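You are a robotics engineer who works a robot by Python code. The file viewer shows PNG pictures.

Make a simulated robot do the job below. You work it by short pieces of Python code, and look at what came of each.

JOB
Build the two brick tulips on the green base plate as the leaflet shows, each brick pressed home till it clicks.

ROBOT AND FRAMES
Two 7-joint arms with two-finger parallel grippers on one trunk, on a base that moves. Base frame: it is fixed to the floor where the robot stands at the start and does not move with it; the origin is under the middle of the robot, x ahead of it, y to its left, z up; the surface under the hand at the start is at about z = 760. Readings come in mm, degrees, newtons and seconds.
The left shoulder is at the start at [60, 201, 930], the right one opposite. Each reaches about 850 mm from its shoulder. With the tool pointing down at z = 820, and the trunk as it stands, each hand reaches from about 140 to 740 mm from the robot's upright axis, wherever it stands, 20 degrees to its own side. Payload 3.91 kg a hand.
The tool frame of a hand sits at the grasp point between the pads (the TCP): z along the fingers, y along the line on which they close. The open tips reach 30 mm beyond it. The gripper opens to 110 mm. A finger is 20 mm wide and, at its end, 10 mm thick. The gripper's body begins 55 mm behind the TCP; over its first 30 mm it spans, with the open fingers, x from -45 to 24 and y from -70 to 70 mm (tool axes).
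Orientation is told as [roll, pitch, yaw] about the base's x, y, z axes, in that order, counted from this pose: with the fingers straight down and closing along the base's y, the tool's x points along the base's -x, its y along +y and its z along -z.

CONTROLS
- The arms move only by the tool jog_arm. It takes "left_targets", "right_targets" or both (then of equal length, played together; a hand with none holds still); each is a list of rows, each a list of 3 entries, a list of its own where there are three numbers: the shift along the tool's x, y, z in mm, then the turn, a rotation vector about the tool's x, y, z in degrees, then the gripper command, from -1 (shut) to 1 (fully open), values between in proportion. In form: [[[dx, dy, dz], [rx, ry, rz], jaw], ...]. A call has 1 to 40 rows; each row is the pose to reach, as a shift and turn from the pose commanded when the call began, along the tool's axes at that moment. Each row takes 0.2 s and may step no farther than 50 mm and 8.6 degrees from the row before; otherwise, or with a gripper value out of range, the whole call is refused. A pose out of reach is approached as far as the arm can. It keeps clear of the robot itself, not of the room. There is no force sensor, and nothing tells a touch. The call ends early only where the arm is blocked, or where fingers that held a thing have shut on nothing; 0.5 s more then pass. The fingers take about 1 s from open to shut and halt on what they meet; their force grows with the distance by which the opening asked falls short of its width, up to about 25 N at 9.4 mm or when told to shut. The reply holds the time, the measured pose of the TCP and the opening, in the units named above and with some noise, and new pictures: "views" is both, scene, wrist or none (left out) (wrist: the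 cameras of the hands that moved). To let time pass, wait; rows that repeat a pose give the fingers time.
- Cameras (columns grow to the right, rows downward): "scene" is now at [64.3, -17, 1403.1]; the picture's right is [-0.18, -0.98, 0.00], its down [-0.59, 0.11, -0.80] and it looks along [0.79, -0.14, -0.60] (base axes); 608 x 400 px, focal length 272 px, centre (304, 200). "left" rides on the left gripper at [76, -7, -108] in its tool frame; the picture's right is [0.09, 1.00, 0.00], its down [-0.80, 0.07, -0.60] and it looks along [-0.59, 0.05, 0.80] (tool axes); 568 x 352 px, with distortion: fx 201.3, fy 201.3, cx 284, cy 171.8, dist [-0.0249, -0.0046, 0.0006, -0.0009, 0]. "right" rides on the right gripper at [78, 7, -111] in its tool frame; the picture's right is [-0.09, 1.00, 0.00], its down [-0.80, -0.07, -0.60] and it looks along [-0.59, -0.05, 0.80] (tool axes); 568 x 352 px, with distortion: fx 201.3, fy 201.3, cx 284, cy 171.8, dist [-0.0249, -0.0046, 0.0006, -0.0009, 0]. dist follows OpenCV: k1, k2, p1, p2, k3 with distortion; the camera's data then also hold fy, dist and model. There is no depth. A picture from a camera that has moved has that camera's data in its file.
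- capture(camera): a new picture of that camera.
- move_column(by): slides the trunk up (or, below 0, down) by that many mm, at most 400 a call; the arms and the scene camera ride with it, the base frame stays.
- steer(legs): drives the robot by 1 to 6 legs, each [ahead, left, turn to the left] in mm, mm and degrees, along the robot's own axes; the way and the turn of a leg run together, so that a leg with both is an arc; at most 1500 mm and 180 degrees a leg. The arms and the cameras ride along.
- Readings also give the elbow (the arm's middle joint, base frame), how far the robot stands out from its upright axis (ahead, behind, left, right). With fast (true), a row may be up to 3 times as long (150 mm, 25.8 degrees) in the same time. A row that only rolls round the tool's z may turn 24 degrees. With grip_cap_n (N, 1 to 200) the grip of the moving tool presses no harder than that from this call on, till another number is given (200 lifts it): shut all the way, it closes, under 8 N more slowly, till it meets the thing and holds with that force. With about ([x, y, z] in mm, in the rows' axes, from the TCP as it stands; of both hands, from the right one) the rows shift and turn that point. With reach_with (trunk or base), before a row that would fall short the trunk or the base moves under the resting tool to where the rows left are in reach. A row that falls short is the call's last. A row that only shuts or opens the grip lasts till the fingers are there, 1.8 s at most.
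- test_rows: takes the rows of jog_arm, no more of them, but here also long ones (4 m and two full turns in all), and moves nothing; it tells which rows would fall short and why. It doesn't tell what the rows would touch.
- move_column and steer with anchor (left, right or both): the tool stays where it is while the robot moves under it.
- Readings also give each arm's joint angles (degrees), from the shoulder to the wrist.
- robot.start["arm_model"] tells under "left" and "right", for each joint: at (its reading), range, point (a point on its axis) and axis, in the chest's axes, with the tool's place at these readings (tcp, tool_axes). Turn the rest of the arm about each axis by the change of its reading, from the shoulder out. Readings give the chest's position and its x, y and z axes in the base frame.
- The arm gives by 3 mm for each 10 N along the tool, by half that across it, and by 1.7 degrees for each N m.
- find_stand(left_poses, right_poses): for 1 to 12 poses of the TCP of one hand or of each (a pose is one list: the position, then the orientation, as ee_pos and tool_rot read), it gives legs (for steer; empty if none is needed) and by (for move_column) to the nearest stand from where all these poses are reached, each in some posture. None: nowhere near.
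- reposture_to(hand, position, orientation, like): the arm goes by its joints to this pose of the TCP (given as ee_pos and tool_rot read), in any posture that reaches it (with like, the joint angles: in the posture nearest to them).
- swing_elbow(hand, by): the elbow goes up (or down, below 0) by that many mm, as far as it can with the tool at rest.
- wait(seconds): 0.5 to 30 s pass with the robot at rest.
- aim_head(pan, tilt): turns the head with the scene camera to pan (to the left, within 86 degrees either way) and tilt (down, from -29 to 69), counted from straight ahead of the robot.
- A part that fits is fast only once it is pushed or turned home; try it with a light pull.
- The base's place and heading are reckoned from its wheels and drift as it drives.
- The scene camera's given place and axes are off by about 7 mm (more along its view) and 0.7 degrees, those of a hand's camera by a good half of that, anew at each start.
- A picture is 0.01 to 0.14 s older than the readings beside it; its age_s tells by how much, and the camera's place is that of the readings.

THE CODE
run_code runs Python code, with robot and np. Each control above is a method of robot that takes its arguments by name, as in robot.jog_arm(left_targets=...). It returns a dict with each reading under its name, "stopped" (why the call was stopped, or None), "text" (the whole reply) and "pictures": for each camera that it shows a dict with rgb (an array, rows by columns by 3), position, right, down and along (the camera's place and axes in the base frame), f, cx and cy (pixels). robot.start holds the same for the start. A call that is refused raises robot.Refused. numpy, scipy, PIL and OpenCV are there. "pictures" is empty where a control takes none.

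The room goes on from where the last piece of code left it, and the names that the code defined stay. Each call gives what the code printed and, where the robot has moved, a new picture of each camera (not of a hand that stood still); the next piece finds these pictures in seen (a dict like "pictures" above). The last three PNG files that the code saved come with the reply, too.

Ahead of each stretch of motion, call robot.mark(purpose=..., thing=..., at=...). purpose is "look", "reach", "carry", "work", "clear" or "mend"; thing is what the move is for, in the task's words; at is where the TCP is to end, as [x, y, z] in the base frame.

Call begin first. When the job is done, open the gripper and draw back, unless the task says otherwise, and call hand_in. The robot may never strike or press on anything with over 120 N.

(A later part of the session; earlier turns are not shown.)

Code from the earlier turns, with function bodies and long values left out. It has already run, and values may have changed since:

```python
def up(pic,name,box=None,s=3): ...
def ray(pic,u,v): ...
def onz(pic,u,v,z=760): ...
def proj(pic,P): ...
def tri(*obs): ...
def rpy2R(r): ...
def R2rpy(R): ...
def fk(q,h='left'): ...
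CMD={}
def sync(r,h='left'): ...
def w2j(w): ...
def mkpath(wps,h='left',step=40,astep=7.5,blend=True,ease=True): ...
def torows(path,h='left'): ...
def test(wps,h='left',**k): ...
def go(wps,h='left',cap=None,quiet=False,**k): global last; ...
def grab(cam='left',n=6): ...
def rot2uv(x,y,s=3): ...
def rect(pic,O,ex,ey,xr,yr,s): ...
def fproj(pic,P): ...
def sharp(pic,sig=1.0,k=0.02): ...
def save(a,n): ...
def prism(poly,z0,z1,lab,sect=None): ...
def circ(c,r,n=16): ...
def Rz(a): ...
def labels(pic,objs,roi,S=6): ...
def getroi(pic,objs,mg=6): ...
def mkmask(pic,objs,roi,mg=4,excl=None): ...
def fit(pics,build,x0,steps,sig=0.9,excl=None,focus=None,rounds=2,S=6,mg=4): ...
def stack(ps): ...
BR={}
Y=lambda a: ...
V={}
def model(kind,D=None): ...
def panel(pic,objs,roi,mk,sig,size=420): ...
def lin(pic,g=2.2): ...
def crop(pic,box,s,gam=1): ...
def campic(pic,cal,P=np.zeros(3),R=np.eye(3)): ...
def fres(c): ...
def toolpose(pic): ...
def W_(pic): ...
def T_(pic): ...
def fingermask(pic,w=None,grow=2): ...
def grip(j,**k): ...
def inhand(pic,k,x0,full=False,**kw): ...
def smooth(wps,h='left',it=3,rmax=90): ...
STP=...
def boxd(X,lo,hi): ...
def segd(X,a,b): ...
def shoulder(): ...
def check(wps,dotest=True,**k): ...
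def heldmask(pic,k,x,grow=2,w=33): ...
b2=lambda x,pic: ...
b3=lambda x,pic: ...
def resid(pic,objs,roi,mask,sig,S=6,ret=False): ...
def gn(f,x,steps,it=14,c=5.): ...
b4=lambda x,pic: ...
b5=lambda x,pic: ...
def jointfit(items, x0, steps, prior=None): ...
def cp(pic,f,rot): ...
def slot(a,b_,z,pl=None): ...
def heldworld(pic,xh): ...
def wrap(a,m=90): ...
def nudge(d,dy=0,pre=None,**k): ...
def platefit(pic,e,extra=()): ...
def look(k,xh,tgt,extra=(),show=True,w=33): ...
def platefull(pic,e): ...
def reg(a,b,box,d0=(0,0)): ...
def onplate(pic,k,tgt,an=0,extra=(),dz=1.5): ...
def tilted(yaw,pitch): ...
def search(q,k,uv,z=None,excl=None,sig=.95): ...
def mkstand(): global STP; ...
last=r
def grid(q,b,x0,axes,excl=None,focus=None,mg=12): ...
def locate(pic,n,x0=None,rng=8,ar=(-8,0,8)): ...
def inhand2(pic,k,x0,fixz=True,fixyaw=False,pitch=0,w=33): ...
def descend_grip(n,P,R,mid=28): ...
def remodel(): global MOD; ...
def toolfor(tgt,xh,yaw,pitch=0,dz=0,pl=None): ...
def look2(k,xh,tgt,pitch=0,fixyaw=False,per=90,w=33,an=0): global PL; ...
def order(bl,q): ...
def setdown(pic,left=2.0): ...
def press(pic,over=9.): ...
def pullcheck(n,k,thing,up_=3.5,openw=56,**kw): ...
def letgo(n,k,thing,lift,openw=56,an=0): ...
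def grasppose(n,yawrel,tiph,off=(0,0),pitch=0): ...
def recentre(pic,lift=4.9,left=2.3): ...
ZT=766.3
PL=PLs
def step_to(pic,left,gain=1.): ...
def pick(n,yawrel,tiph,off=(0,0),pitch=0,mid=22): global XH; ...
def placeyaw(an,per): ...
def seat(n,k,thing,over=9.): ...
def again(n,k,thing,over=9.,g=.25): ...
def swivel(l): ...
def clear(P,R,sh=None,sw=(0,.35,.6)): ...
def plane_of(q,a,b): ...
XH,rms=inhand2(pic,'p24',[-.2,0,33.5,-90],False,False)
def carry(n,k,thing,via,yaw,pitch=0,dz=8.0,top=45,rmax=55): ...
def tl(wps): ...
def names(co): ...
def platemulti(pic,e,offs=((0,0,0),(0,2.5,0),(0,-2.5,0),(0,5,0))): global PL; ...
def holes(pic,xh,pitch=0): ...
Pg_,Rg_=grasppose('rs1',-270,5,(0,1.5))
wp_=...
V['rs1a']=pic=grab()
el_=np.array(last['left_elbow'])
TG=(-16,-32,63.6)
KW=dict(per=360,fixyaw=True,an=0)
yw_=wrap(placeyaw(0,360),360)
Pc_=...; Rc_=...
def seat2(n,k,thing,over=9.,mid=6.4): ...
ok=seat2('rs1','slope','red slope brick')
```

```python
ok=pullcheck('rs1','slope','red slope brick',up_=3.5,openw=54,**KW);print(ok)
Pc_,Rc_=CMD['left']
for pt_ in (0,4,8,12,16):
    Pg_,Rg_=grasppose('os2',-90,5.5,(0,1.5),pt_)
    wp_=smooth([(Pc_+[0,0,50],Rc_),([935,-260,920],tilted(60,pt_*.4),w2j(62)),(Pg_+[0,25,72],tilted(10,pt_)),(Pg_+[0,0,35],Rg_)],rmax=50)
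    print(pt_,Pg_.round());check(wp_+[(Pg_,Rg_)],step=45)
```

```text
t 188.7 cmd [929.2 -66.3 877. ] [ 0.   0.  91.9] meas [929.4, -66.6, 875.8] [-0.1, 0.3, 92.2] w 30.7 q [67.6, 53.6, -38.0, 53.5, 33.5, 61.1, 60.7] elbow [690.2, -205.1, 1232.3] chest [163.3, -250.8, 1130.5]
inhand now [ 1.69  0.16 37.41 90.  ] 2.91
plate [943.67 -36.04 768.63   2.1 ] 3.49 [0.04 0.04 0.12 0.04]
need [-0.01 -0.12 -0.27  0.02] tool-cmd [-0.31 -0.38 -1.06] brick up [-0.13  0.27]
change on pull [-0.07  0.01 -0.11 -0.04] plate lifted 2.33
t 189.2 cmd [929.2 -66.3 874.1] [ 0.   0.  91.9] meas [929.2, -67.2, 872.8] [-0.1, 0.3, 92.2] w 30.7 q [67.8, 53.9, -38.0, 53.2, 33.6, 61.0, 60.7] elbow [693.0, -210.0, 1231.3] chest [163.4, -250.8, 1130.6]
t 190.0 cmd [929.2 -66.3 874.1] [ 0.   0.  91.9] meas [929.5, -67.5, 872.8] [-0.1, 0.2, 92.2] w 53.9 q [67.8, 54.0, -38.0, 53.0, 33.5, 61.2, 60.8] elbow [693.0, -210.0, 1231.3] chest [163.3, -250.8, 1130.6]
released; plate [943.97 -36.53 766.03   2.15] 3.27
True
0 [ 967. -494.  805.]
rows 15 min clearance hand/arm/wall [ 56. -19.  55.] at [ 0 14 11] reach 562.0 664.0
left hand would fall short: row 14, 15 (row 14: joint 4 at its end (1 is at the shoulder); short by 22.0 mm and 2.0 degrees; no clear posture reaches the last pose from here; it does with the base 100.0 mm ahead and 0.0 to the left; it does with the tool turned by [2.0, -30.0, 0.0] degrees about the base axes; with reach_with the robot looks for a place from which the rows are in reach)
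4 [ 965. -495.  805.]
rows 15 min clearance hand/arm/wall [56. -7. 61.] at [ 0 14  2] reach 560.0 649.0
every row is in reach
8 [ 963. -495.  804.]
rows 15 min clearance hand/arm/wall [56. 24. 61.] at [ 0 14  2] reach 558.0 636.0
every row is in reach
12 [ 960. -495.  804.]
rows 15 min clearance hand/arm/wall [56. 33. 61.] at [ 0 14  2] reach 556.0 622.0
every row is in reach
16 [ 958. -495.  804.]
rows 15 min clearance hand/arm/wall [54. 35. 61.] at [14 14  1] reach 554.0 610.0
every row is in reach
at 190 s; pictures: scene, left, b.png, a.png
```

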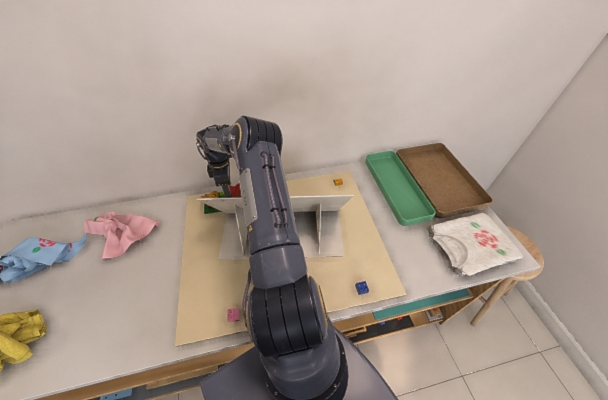

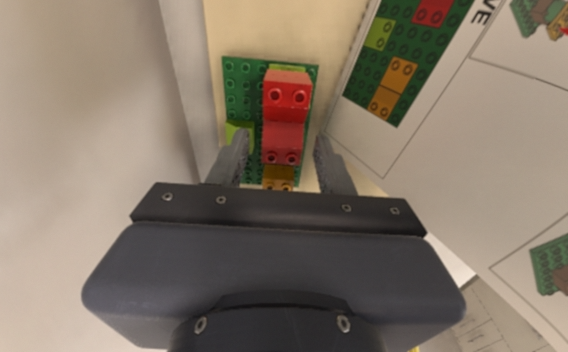

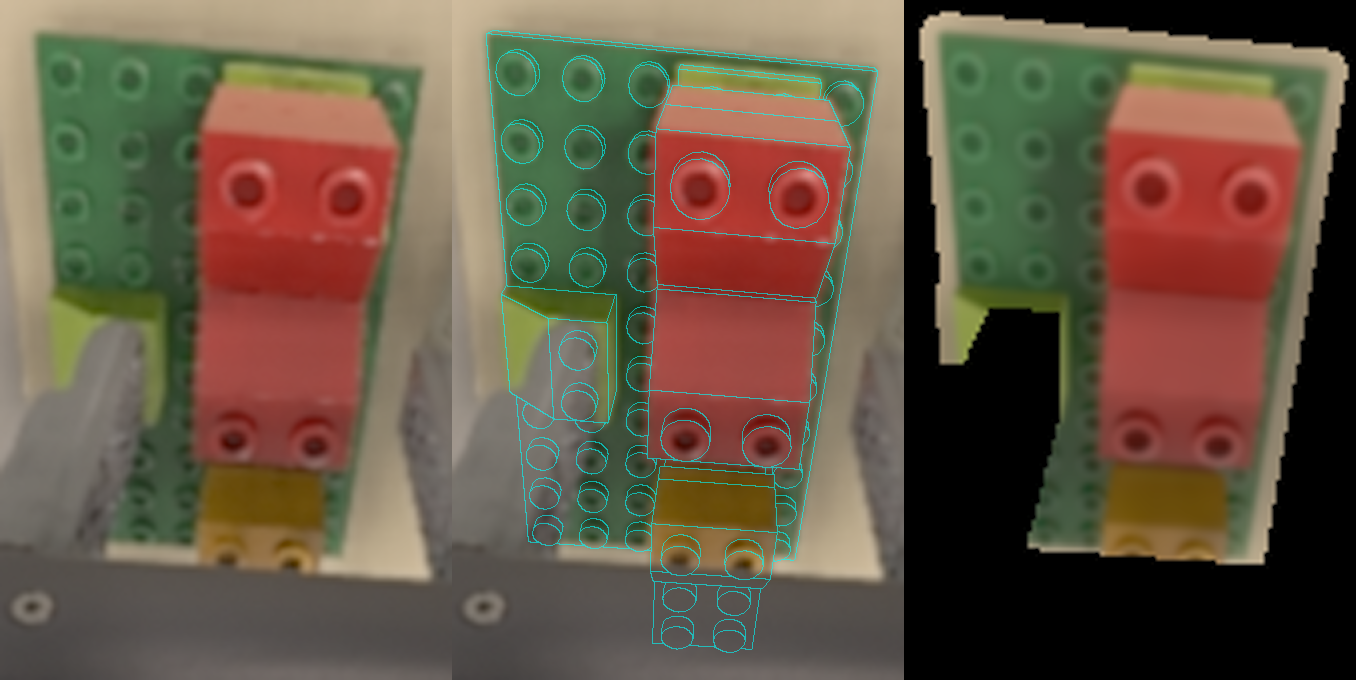

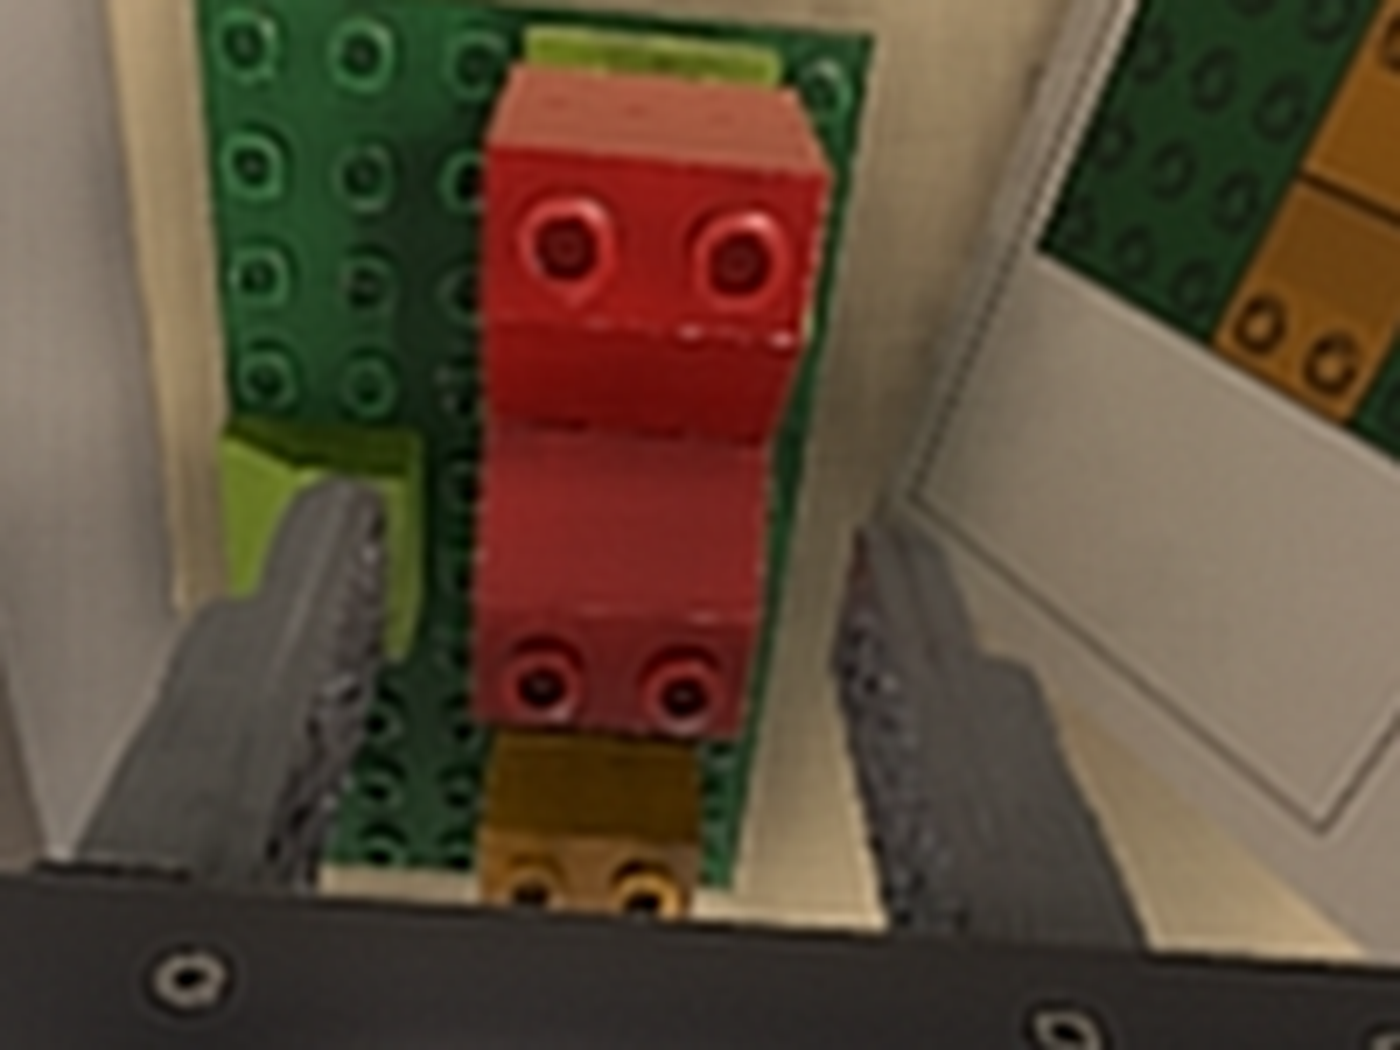

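```python
PT=10
Pg_,Rg_=grasppose('os2',-90,5.5,(0,1.),PT)
for s_ in(-.8,-.5,0,.5,.8): print(s_,np.round(clear(Pg_,Rg_,sw=(s_,))),np.round(clear(Pg_+[0,0,35],Rg_,sw=(s_,))))
xh_=np.r_[Rg_.T@(np.r_[BR['os2'][1][:2],ZT]-Pg_),-90]
Pp_,Rp_=toolfor((-16,64,44.4),xh_,-88,pitch=PT,dz=-9);print(Pp_,np.round(clear(Pp_,Rp_)))
wp_=smooth([(Pc_+[0,0,55],Rc_),([935,-260,925],tilted(60,4),w2j(62)),(Pg_+[0,25,72],tilted(10,PT)),(Pg_+[0,0,35],Rg_)],rmax=45)
tl(wp_[::2]+[wp_[-1],(Pg_,Rg_),(Pg_+[0,0,80],Rg_),([925,-150,930],tilted(-70,PT)),(Pp_+[0,0,60],Rp_),(Pp_,Rp_)])
robot.mark(purpose='reach',thing='orange slope brick',at=Pg_.round().tolist())
assert check(wp_,step=45) and clear(Pp_,Rp_)[3]<640 and clear(Pg_+[0,0,35],Rg_,sw=(-.8,.8))[1]>15
go(wp_,step=45)
V['os2a']=pic=grab();locate(pic,'os2',rng=8,ar=(-6,0,6))
el_=np.array(last['left_elbow']);print('forearm clearance',segd(STP,el_,CMD['left'][0]-205*CMD['left'][1][:,2])-45,segd(STP,shoulder(),el_)-56)
```

```text
-0.8 [ 69.  31.  75. 629.] [ 85.  57.  75. 623.]
-0.5 [ 69.  42.  75. 629.] [ 85.  68.  75. 623.]
0 [ 69.  45.  75. 629.] [ 85.  71.  75. 623.]
0.5 [ 69.  33.  75. 629.] [ 85.  59.  75. 623.]
0.8 [ 69.  20.  75. 629.] [ 85.  45.  75. 623.]
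[925.34273714  33.5532736  845.69865585] [ 62.  43.  58. 632.]
every row is in reach
rows 14 min clearance hand/arm/wall [57. 55. 61.] at [ 0 13  2] reach 557.0 623.0
every row is in reach
t 193.3 cmd [ 962.1 -494.8  839.3] [  0.  -10.    4.7] meas [963.1, -494.7, 838.8] [-0.1, -9.7, 4.9] w 60.1 q [34.5, 70.5, -28.8, 33.4, 8.3, 56.1, 29.1] elbow [663.6, -392.0, 1176.3] chest [163.9, -251.3, 1130.7]
os2 [ 971.42 -494.64   94.31] rms 2.7 free z [ 974.25 -494.41  761.45   94.14] tool-cmd [ 0.77  0.16 -0.13]
forearm clearance 70.08294734742891 89.0586893502387
at 193 s; pictures: scene, left, b.png
```

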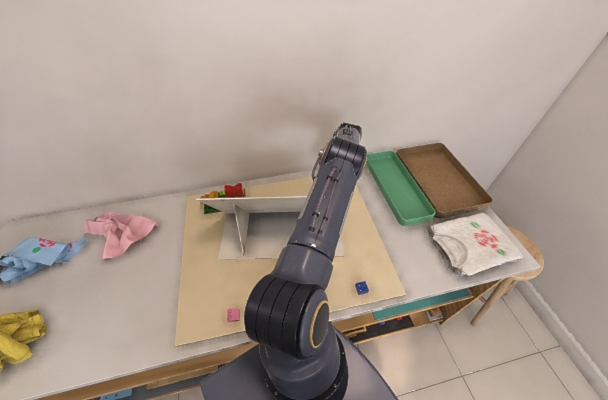

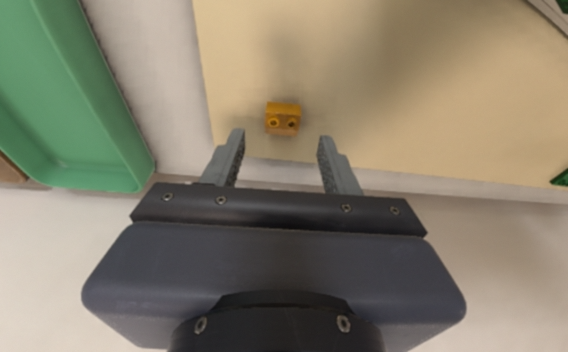

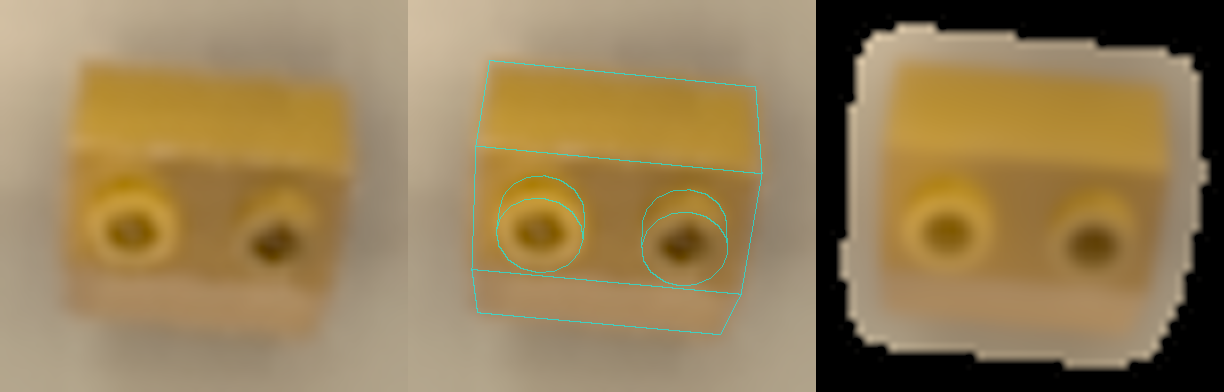

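```python
ok=pick('os2',-90,5.5,(0,0.5),PT);print(ok)
TG=(-16,64,44.4);KW=dict(per=360,fixyaw=True,an=0,pitch=PT)
PL[1]-=2.6   # camera bias between the two viewing directions
yw_=wrap(placeyaw(0,360),360);print(yw_)
if ok:
    Pc_,Rc_=CMD['left']
    via_=[(Pc_+[-6,3,60],Rc_),([932,-220,945],tilted(-55,PT)),([926,-30,945],tilted(-86,PT))]
    carry('os2','slope','orange slope brick',via_,yw_,pitch=PT,dz=10.5,top=55,rmax=50)
```

```text
rows 1 min clearance hand/arm/wall [71. 28. 72.] at [0 0 0] reach 631.0 631.0
t 194.1 cmd [ 964.8 -495.2  804.3] [ -0.  -10.    4.3] meas [966.2, -496.3, 804.0] [-0.1, -10.0, 4.3] w 60.1 q [36.7, 76.1, -28.4, 27.2, 8.4, 56.0, 29.3] elbow [670.5, -389.3, 1139.1] chest [163.9, -251.4, 1130.7]
t 195.1 cmd [ 964.8 -495.2  804.3] [ -0.  -10.    4.3] meas [966.1, -496.6, 804.2] [0.0, -10.2, 4.3] w 30.7 q [36.7, 76.2, -28.4, 27.1, 8.4, 56.1, 29.4] elbow [666.1, -388.6, 1139.6] chest [163.8, -251.4, 1130.6]
expected [  0.47   0.    38.53 -90.  ]
free z (array([  1.6819111 ,   0.00071044,  38.37381243, -90.        ]), np.float64(3.1)) before closing (array([  1.62343047,   2.01680762,  38.8667792 , -90.14222774]), np.float64(2.98))
XH [  1.58   0.01  38.53 -90.  ] 3.09
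True
-87.8490458103162
rows 19 min clearance hand/arm/wall [63. 45. 58.] at [18  0 16] reach 539.0 628.0
every row is in reach
t 199.1 cmd [925.4  29.4 865.4] [  0.  -10.  -87.8] meas [925.1, 29.4, 864.9] [-0.1, -10.1, -87.5] w 30.7 q [96.5, 61.3, 3.4, 30.0, 8.2, 73.3, -118.4] elbow [664.4, -68.9, 1179.4] chest [164.2, -253.0, 1129.5]
inhand now [  1.73  -0.13  38.53 -90.  ] 4.45
plate [943.33 -39.38 766.79   2.23] 4.3 [0.05 0.08 0.14 0.05]
need [-0.35 -0.34 -9.82 -0.16] tool-cmd [-0.31  0.11 -0.2 ] brick up [0.13 0.07]
at 199 s; pictures: scene, left, c.png, b.png, a.png
```

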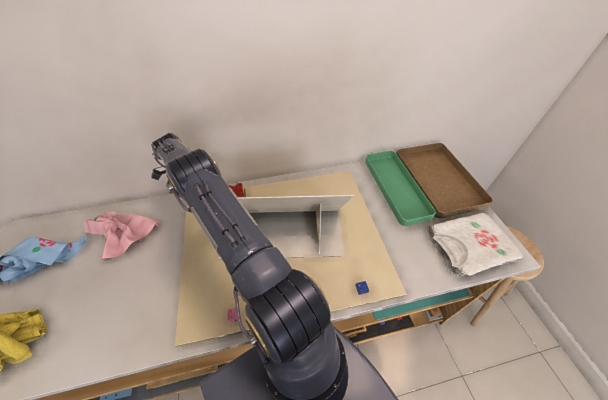

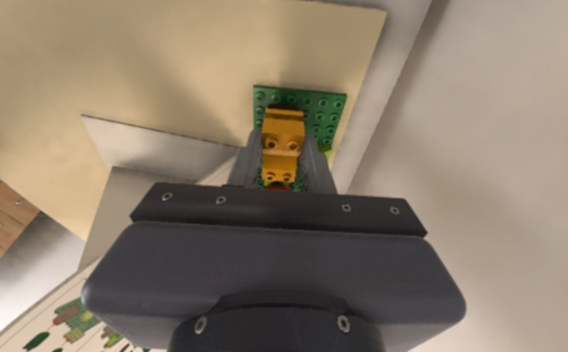

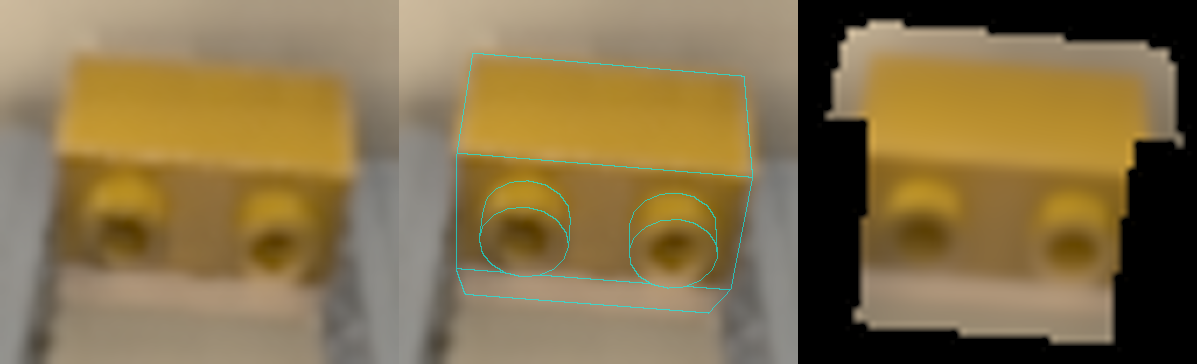

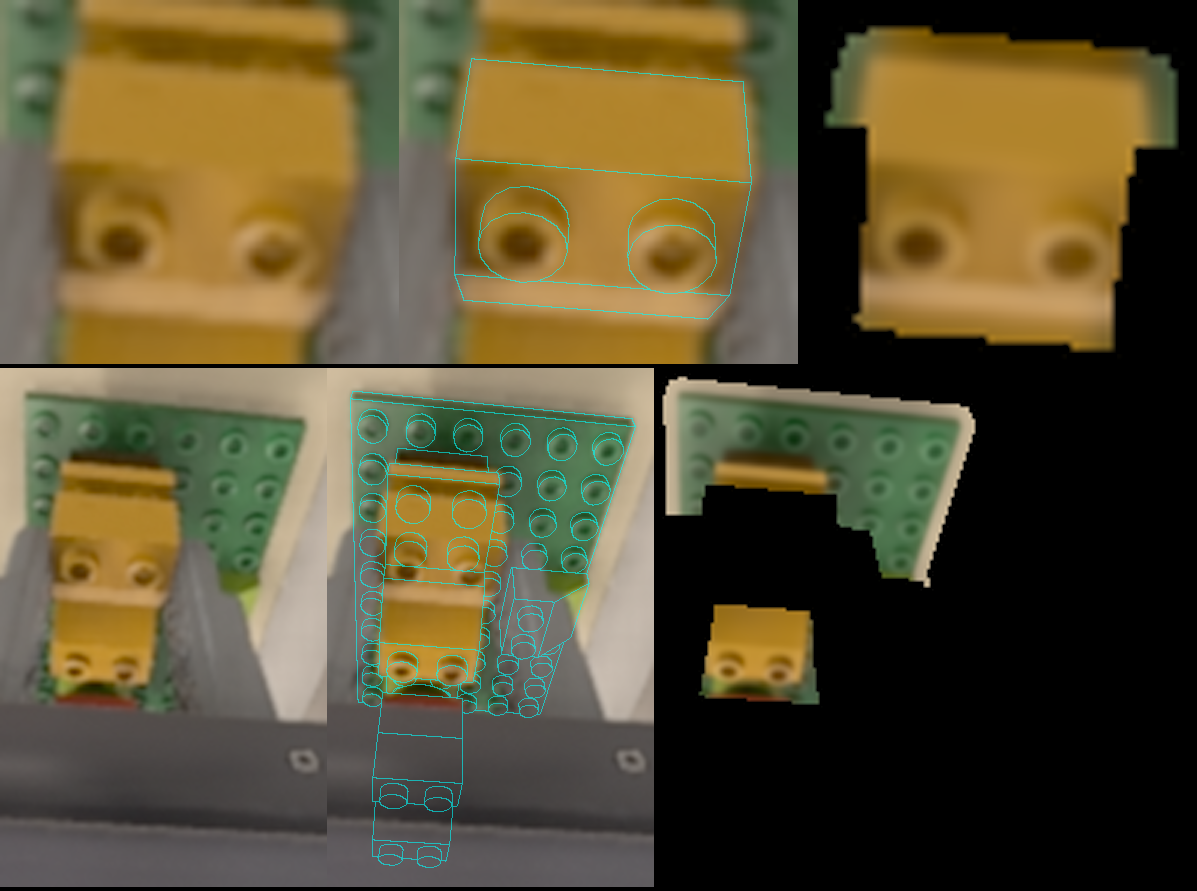

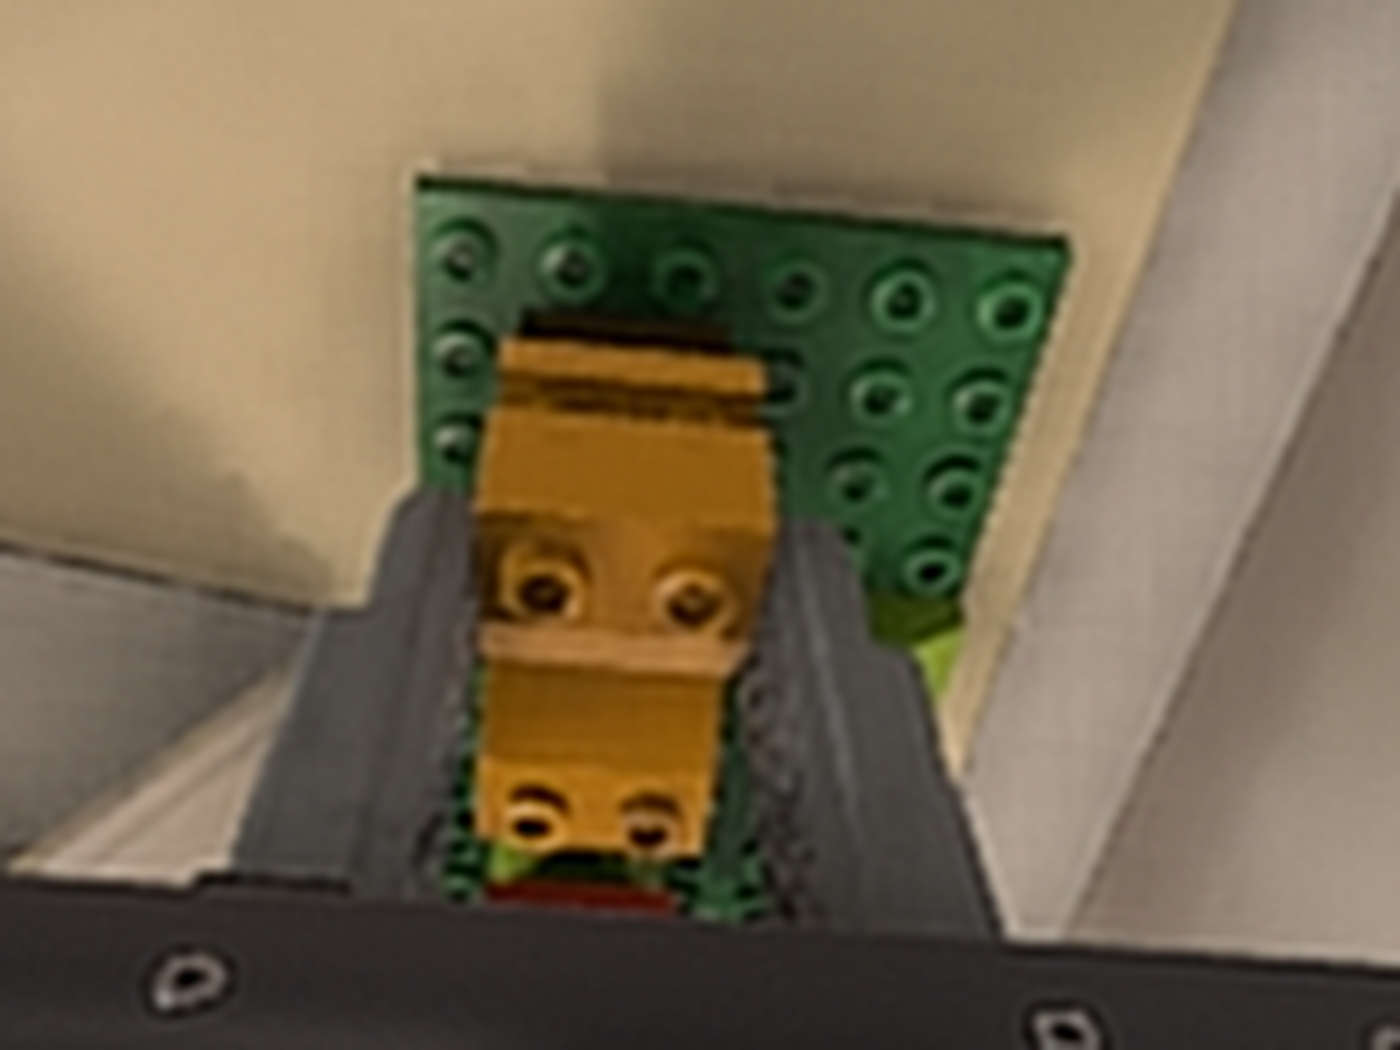

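```python
XH[0]=1.65;XH[1]=-.03
ok=seat2('os2','slope','orange slope brick');print(ok)
```

```text
t 199.7 cmd [924.9  29.1 862. ] [  0. -10. -88.] meas [924.9, 28.0, 862.8] [-0.1, -10.1, -87.5] w 30.7 q [96.5, 61.3, 3.4, 30.6, 8.2, 72.8, -118.4] elbow [665.9, -69.3, 1180.0] chest [164.1, -253.0, 1129.5]
inhand now [  1.75  -0.07  38.53 -90.  ] 4.6
plate [944.03 -40.09 766.55   2.21] 3.92 [0.05 0.07 0.13 0.05]
need [ 0.53  0.39 -7.4  -0.15] tool-cmd [-0.01 -1.07  0.58] brick up [0.1  0.09]
t 200.3 cmd [925.5  29.4 856.6] [  0.  -10.  -88.2] meas [925.3, 29.3, 858.9] [-0.1, -10.1, -88.2] w 30.7 q [96.5, 62.4, 3.5, 28.8, 8.1, 73.5, -118.9] elbow [665.9, -67.4, 1172.6] chest [163.7, -253.2, 1129.7]
inhand now [  1.48  -0.14  38.53 -90.  ] 5.63
plate [943.35 -40.57 766.57   2.24] 3.95 [0.05 0.08 0.14 0.05]
need [-0.43 -0.96 -4.47  0.46] tool-cmd [-0.22 -0.58  3.06] brick up [0.14 0.1 ]
NOT PRESSED
False
at 200 s; pictures: scene, left, b.png, a.png
```

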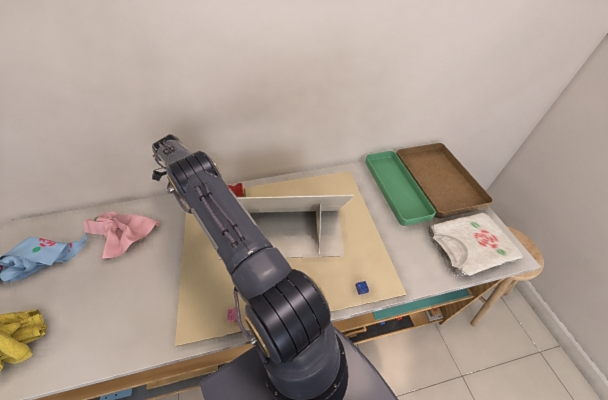

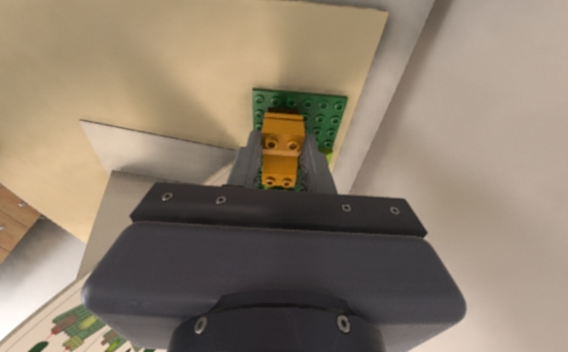

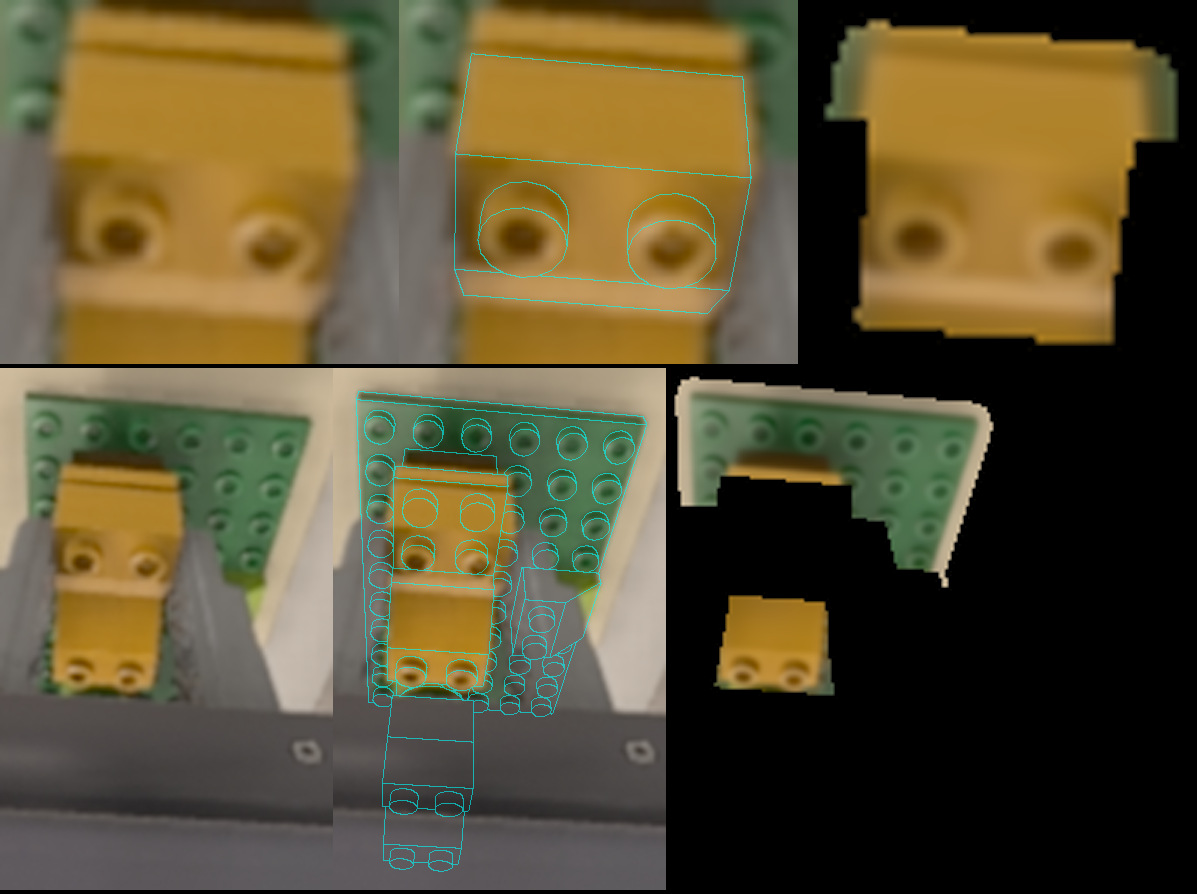

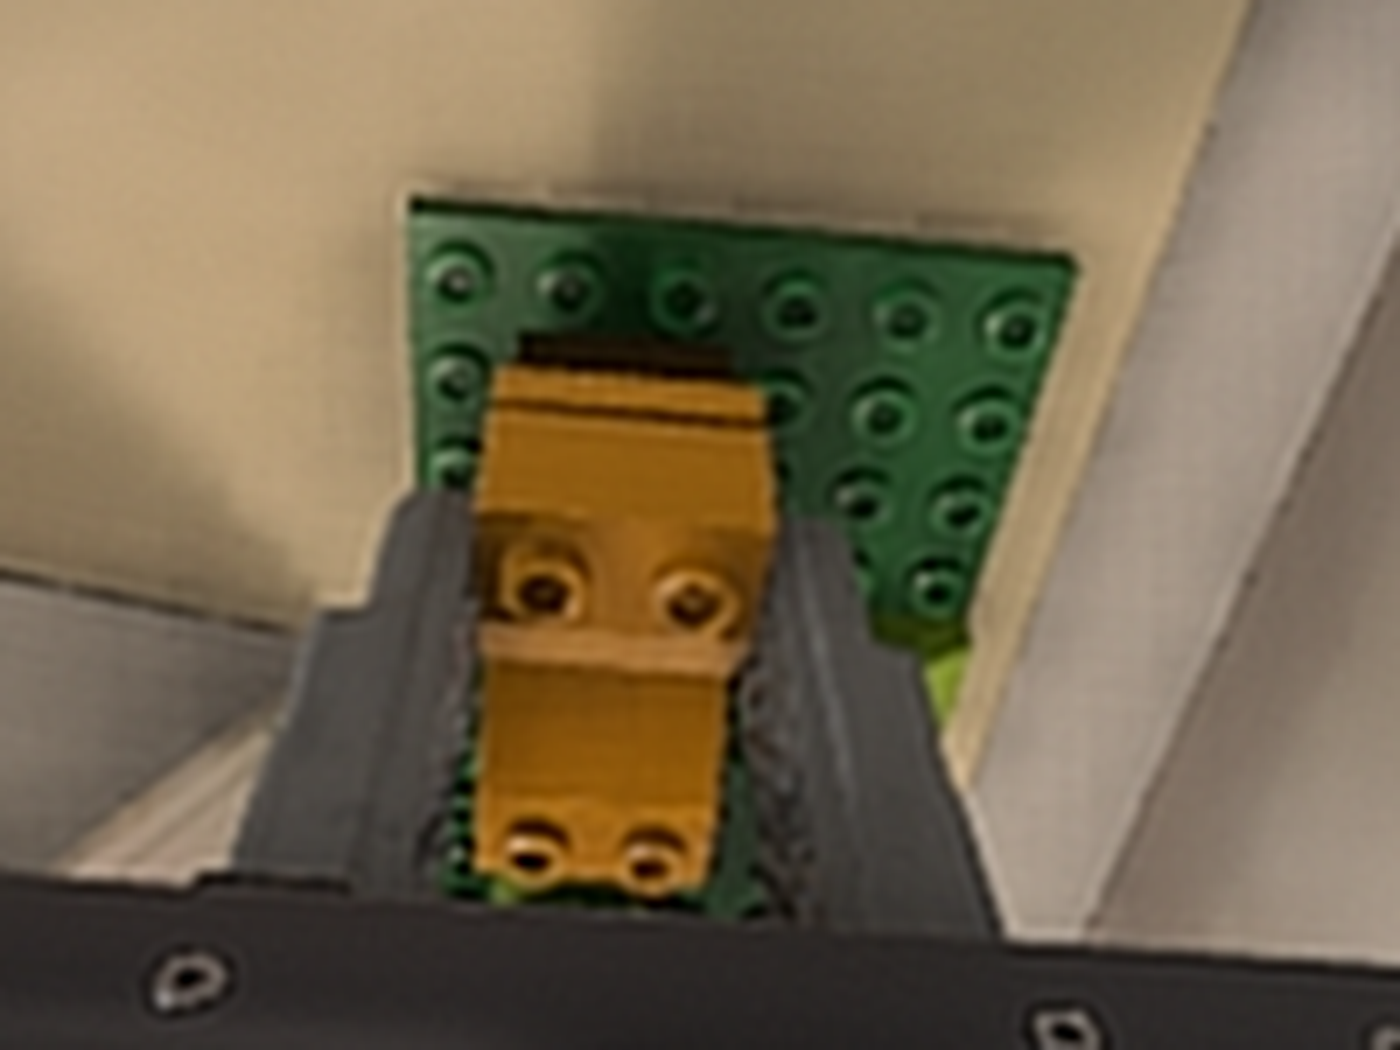

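```python
pic=dict(V['os2i']);pic['need']=np.array([-.38,-.75,-4.3,.3])
recentre(pic,lift=5.0,left=2.0)
V['os2i']=pic=look2('slope',XH,TG,**KW)
nd_=pic['need']
if (abs(nd_[0])<.5 and -.7<nd_[1]<.3 and nd_[2]>-4.5) or nd_[2]>-2.6:
    press(pic,8.5);V['os2j']=pic=look2('slope',XH,TG,**KW);print('sank',round(pic['need'][2]-nd_[2],2))
else: print('NOT PRESSED')
```

```text
t 201.3 cmd [925.1  28.7 857.2] [ -0.  -10.  -87.9] meas [925.4, 28.5, 858.9] [-0.2, -10.0, -88.0] w 30.7 q [96.4, 62.2, 3.4, 29.4, 8.1, 73.2, -118.7] elbow [665.9, -69.7, 1174.8] chest [163.9, -253.1, 1129.6]
inhand now [  1.59  -0.15  38.53 -90.  ] 6.03
plate [943.38 -39.53 766.99   2.06] 4.17 [0.05 0.08 0.15 0.05]
need [-0.46  0.19 -3.64  0.13] tool-cmd [0.47 0.05 2.06] brick up [0.2  0.02]
t 202.3 cmd [925.3  28.7 847.1] [ -0.  -10.  -87.9] meas [925.6, 28.4, 855.2] [-0.1, -10.1, -88.1] w 30.7 q [96.4, 63.3, 3.5, 27.9, 8.1, 73.6, -118.8] elbow [667.3, -70.9, 1166.5] chest [162.4, -251.9, 1129.7]
inhand now [  1.8   -0.16  38.53 -90.  ] 5.18
plate [943.62 -40.19 766.65   1.94] 4.04 [0.05 0.08 0.14 0.05]
need [-0.38  0.08 -0.06  0.08] tool-cmd [ 0.52 -0.41  8.21] brick up [0.12 0.1 ]
sank 3.58
at 202 s; pictures: scene, left, b.png, a.png
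```

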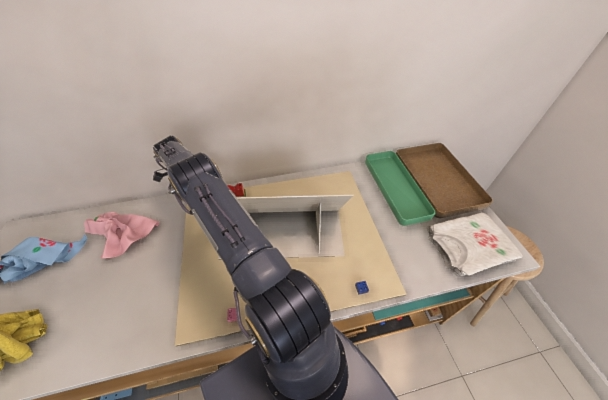

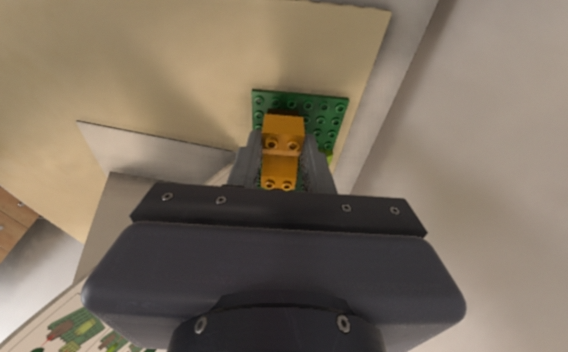

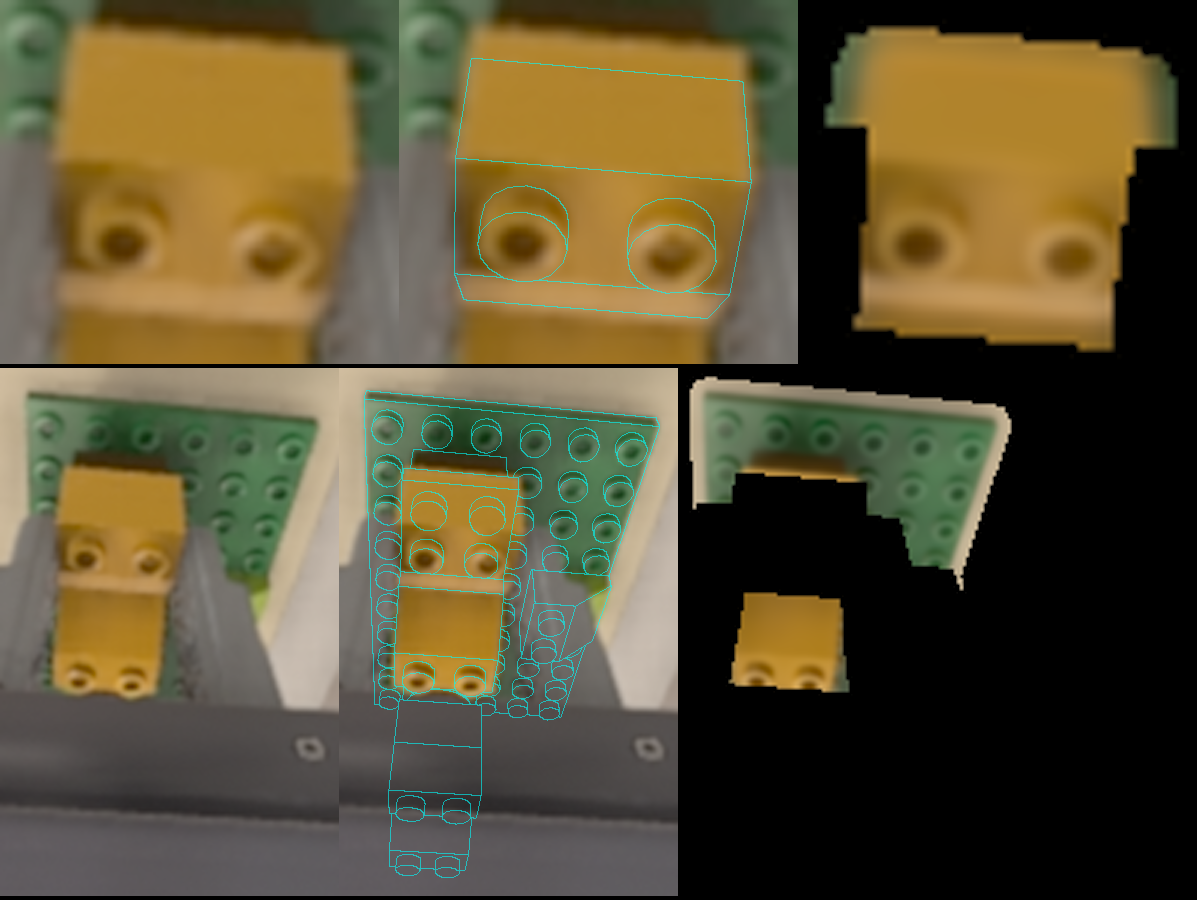

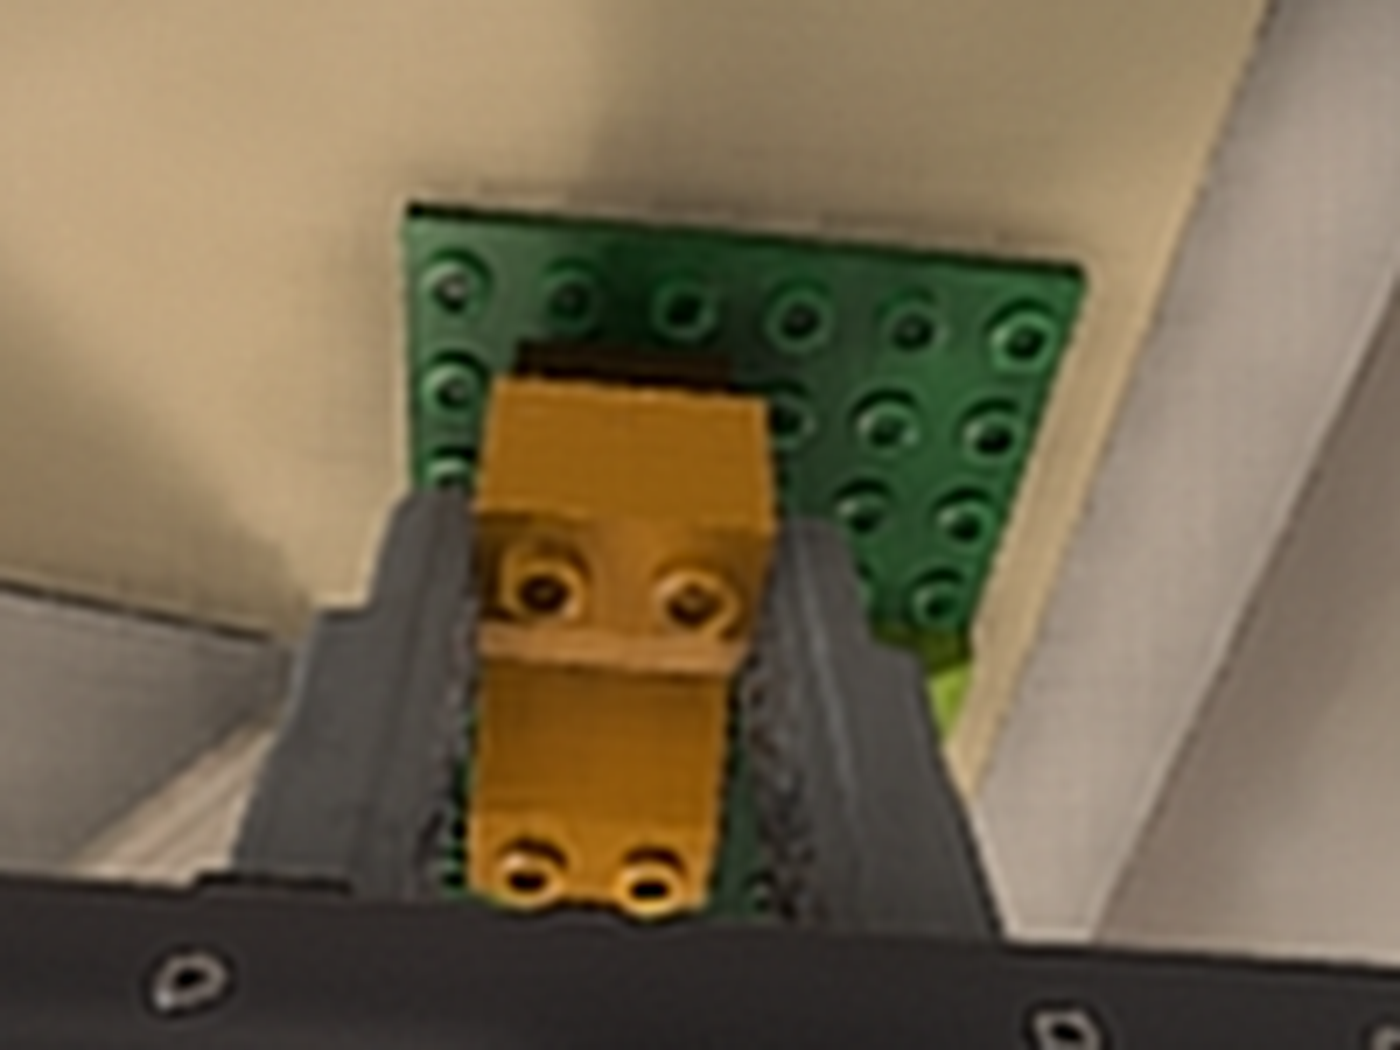

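```python
ok=pullcheck('os2','slope','orange slope brick',up_=3.3,openw=60,**KW);print(ok)
```

```text
t 203.2 cmd [925.1  28.7 858.3] [ -0.  -10.  -87.9] meas [925.8, 27.8, 857.6] [-0.3, -9.9, -88.1] w 30.7 q [96.3, 62.3, 3.4, 29.2, 8.0, 73.1, -118.7] elbow [666.8, -69.2, 1174.4] chest [163.0, -249.9, 1129.8]
inhand now [  1.87  -0.17  38.53 -90.  ] 5.08
plate [943.3  -39.84 769.2    1.99] 4.03 [0.06 0.08 0.15 0.06]
need [-0.57  0.46  0.12  0.2 ] tool-cmd [ 0.62 -0.64 -0.55] brick up [ 0.25 -0.19]
change on pull [-0.18  0.37  0.18  0.12] plate lifted 2.9
t 204.5 cmd [925.1  28.7 854.9] [ -0.  -10.  -87.9] meas [925.6, 27.8, 855.5] [0.2, -10.1, -87.6] w 30.7 q [96.4, 62.4, 3.5, 29.7, 8.2, 72.4, -118.5] elbow [665.0, -67.0, 1174.1] chest [162.8, -249.9, 1130.0]
t 205.6 cmd [925.1  28.7 854.9] [ -0.  -10.  -87.9] meas [927.2, 29.1, 854.1] [0.1, -10.1, -87.6] w 59.7 q [96.4, 62.5, 3.5, 29.6, 8.2, 72.4, -118.5] elbow [667.0, -70.9, 1173.3] chest [162.9, -249.9, 1129.9]
released; plate [945.1  -39.23 767.1    2.17] 4.24
True
at 206 s; pictures: scene, left, b.png, a.png
```

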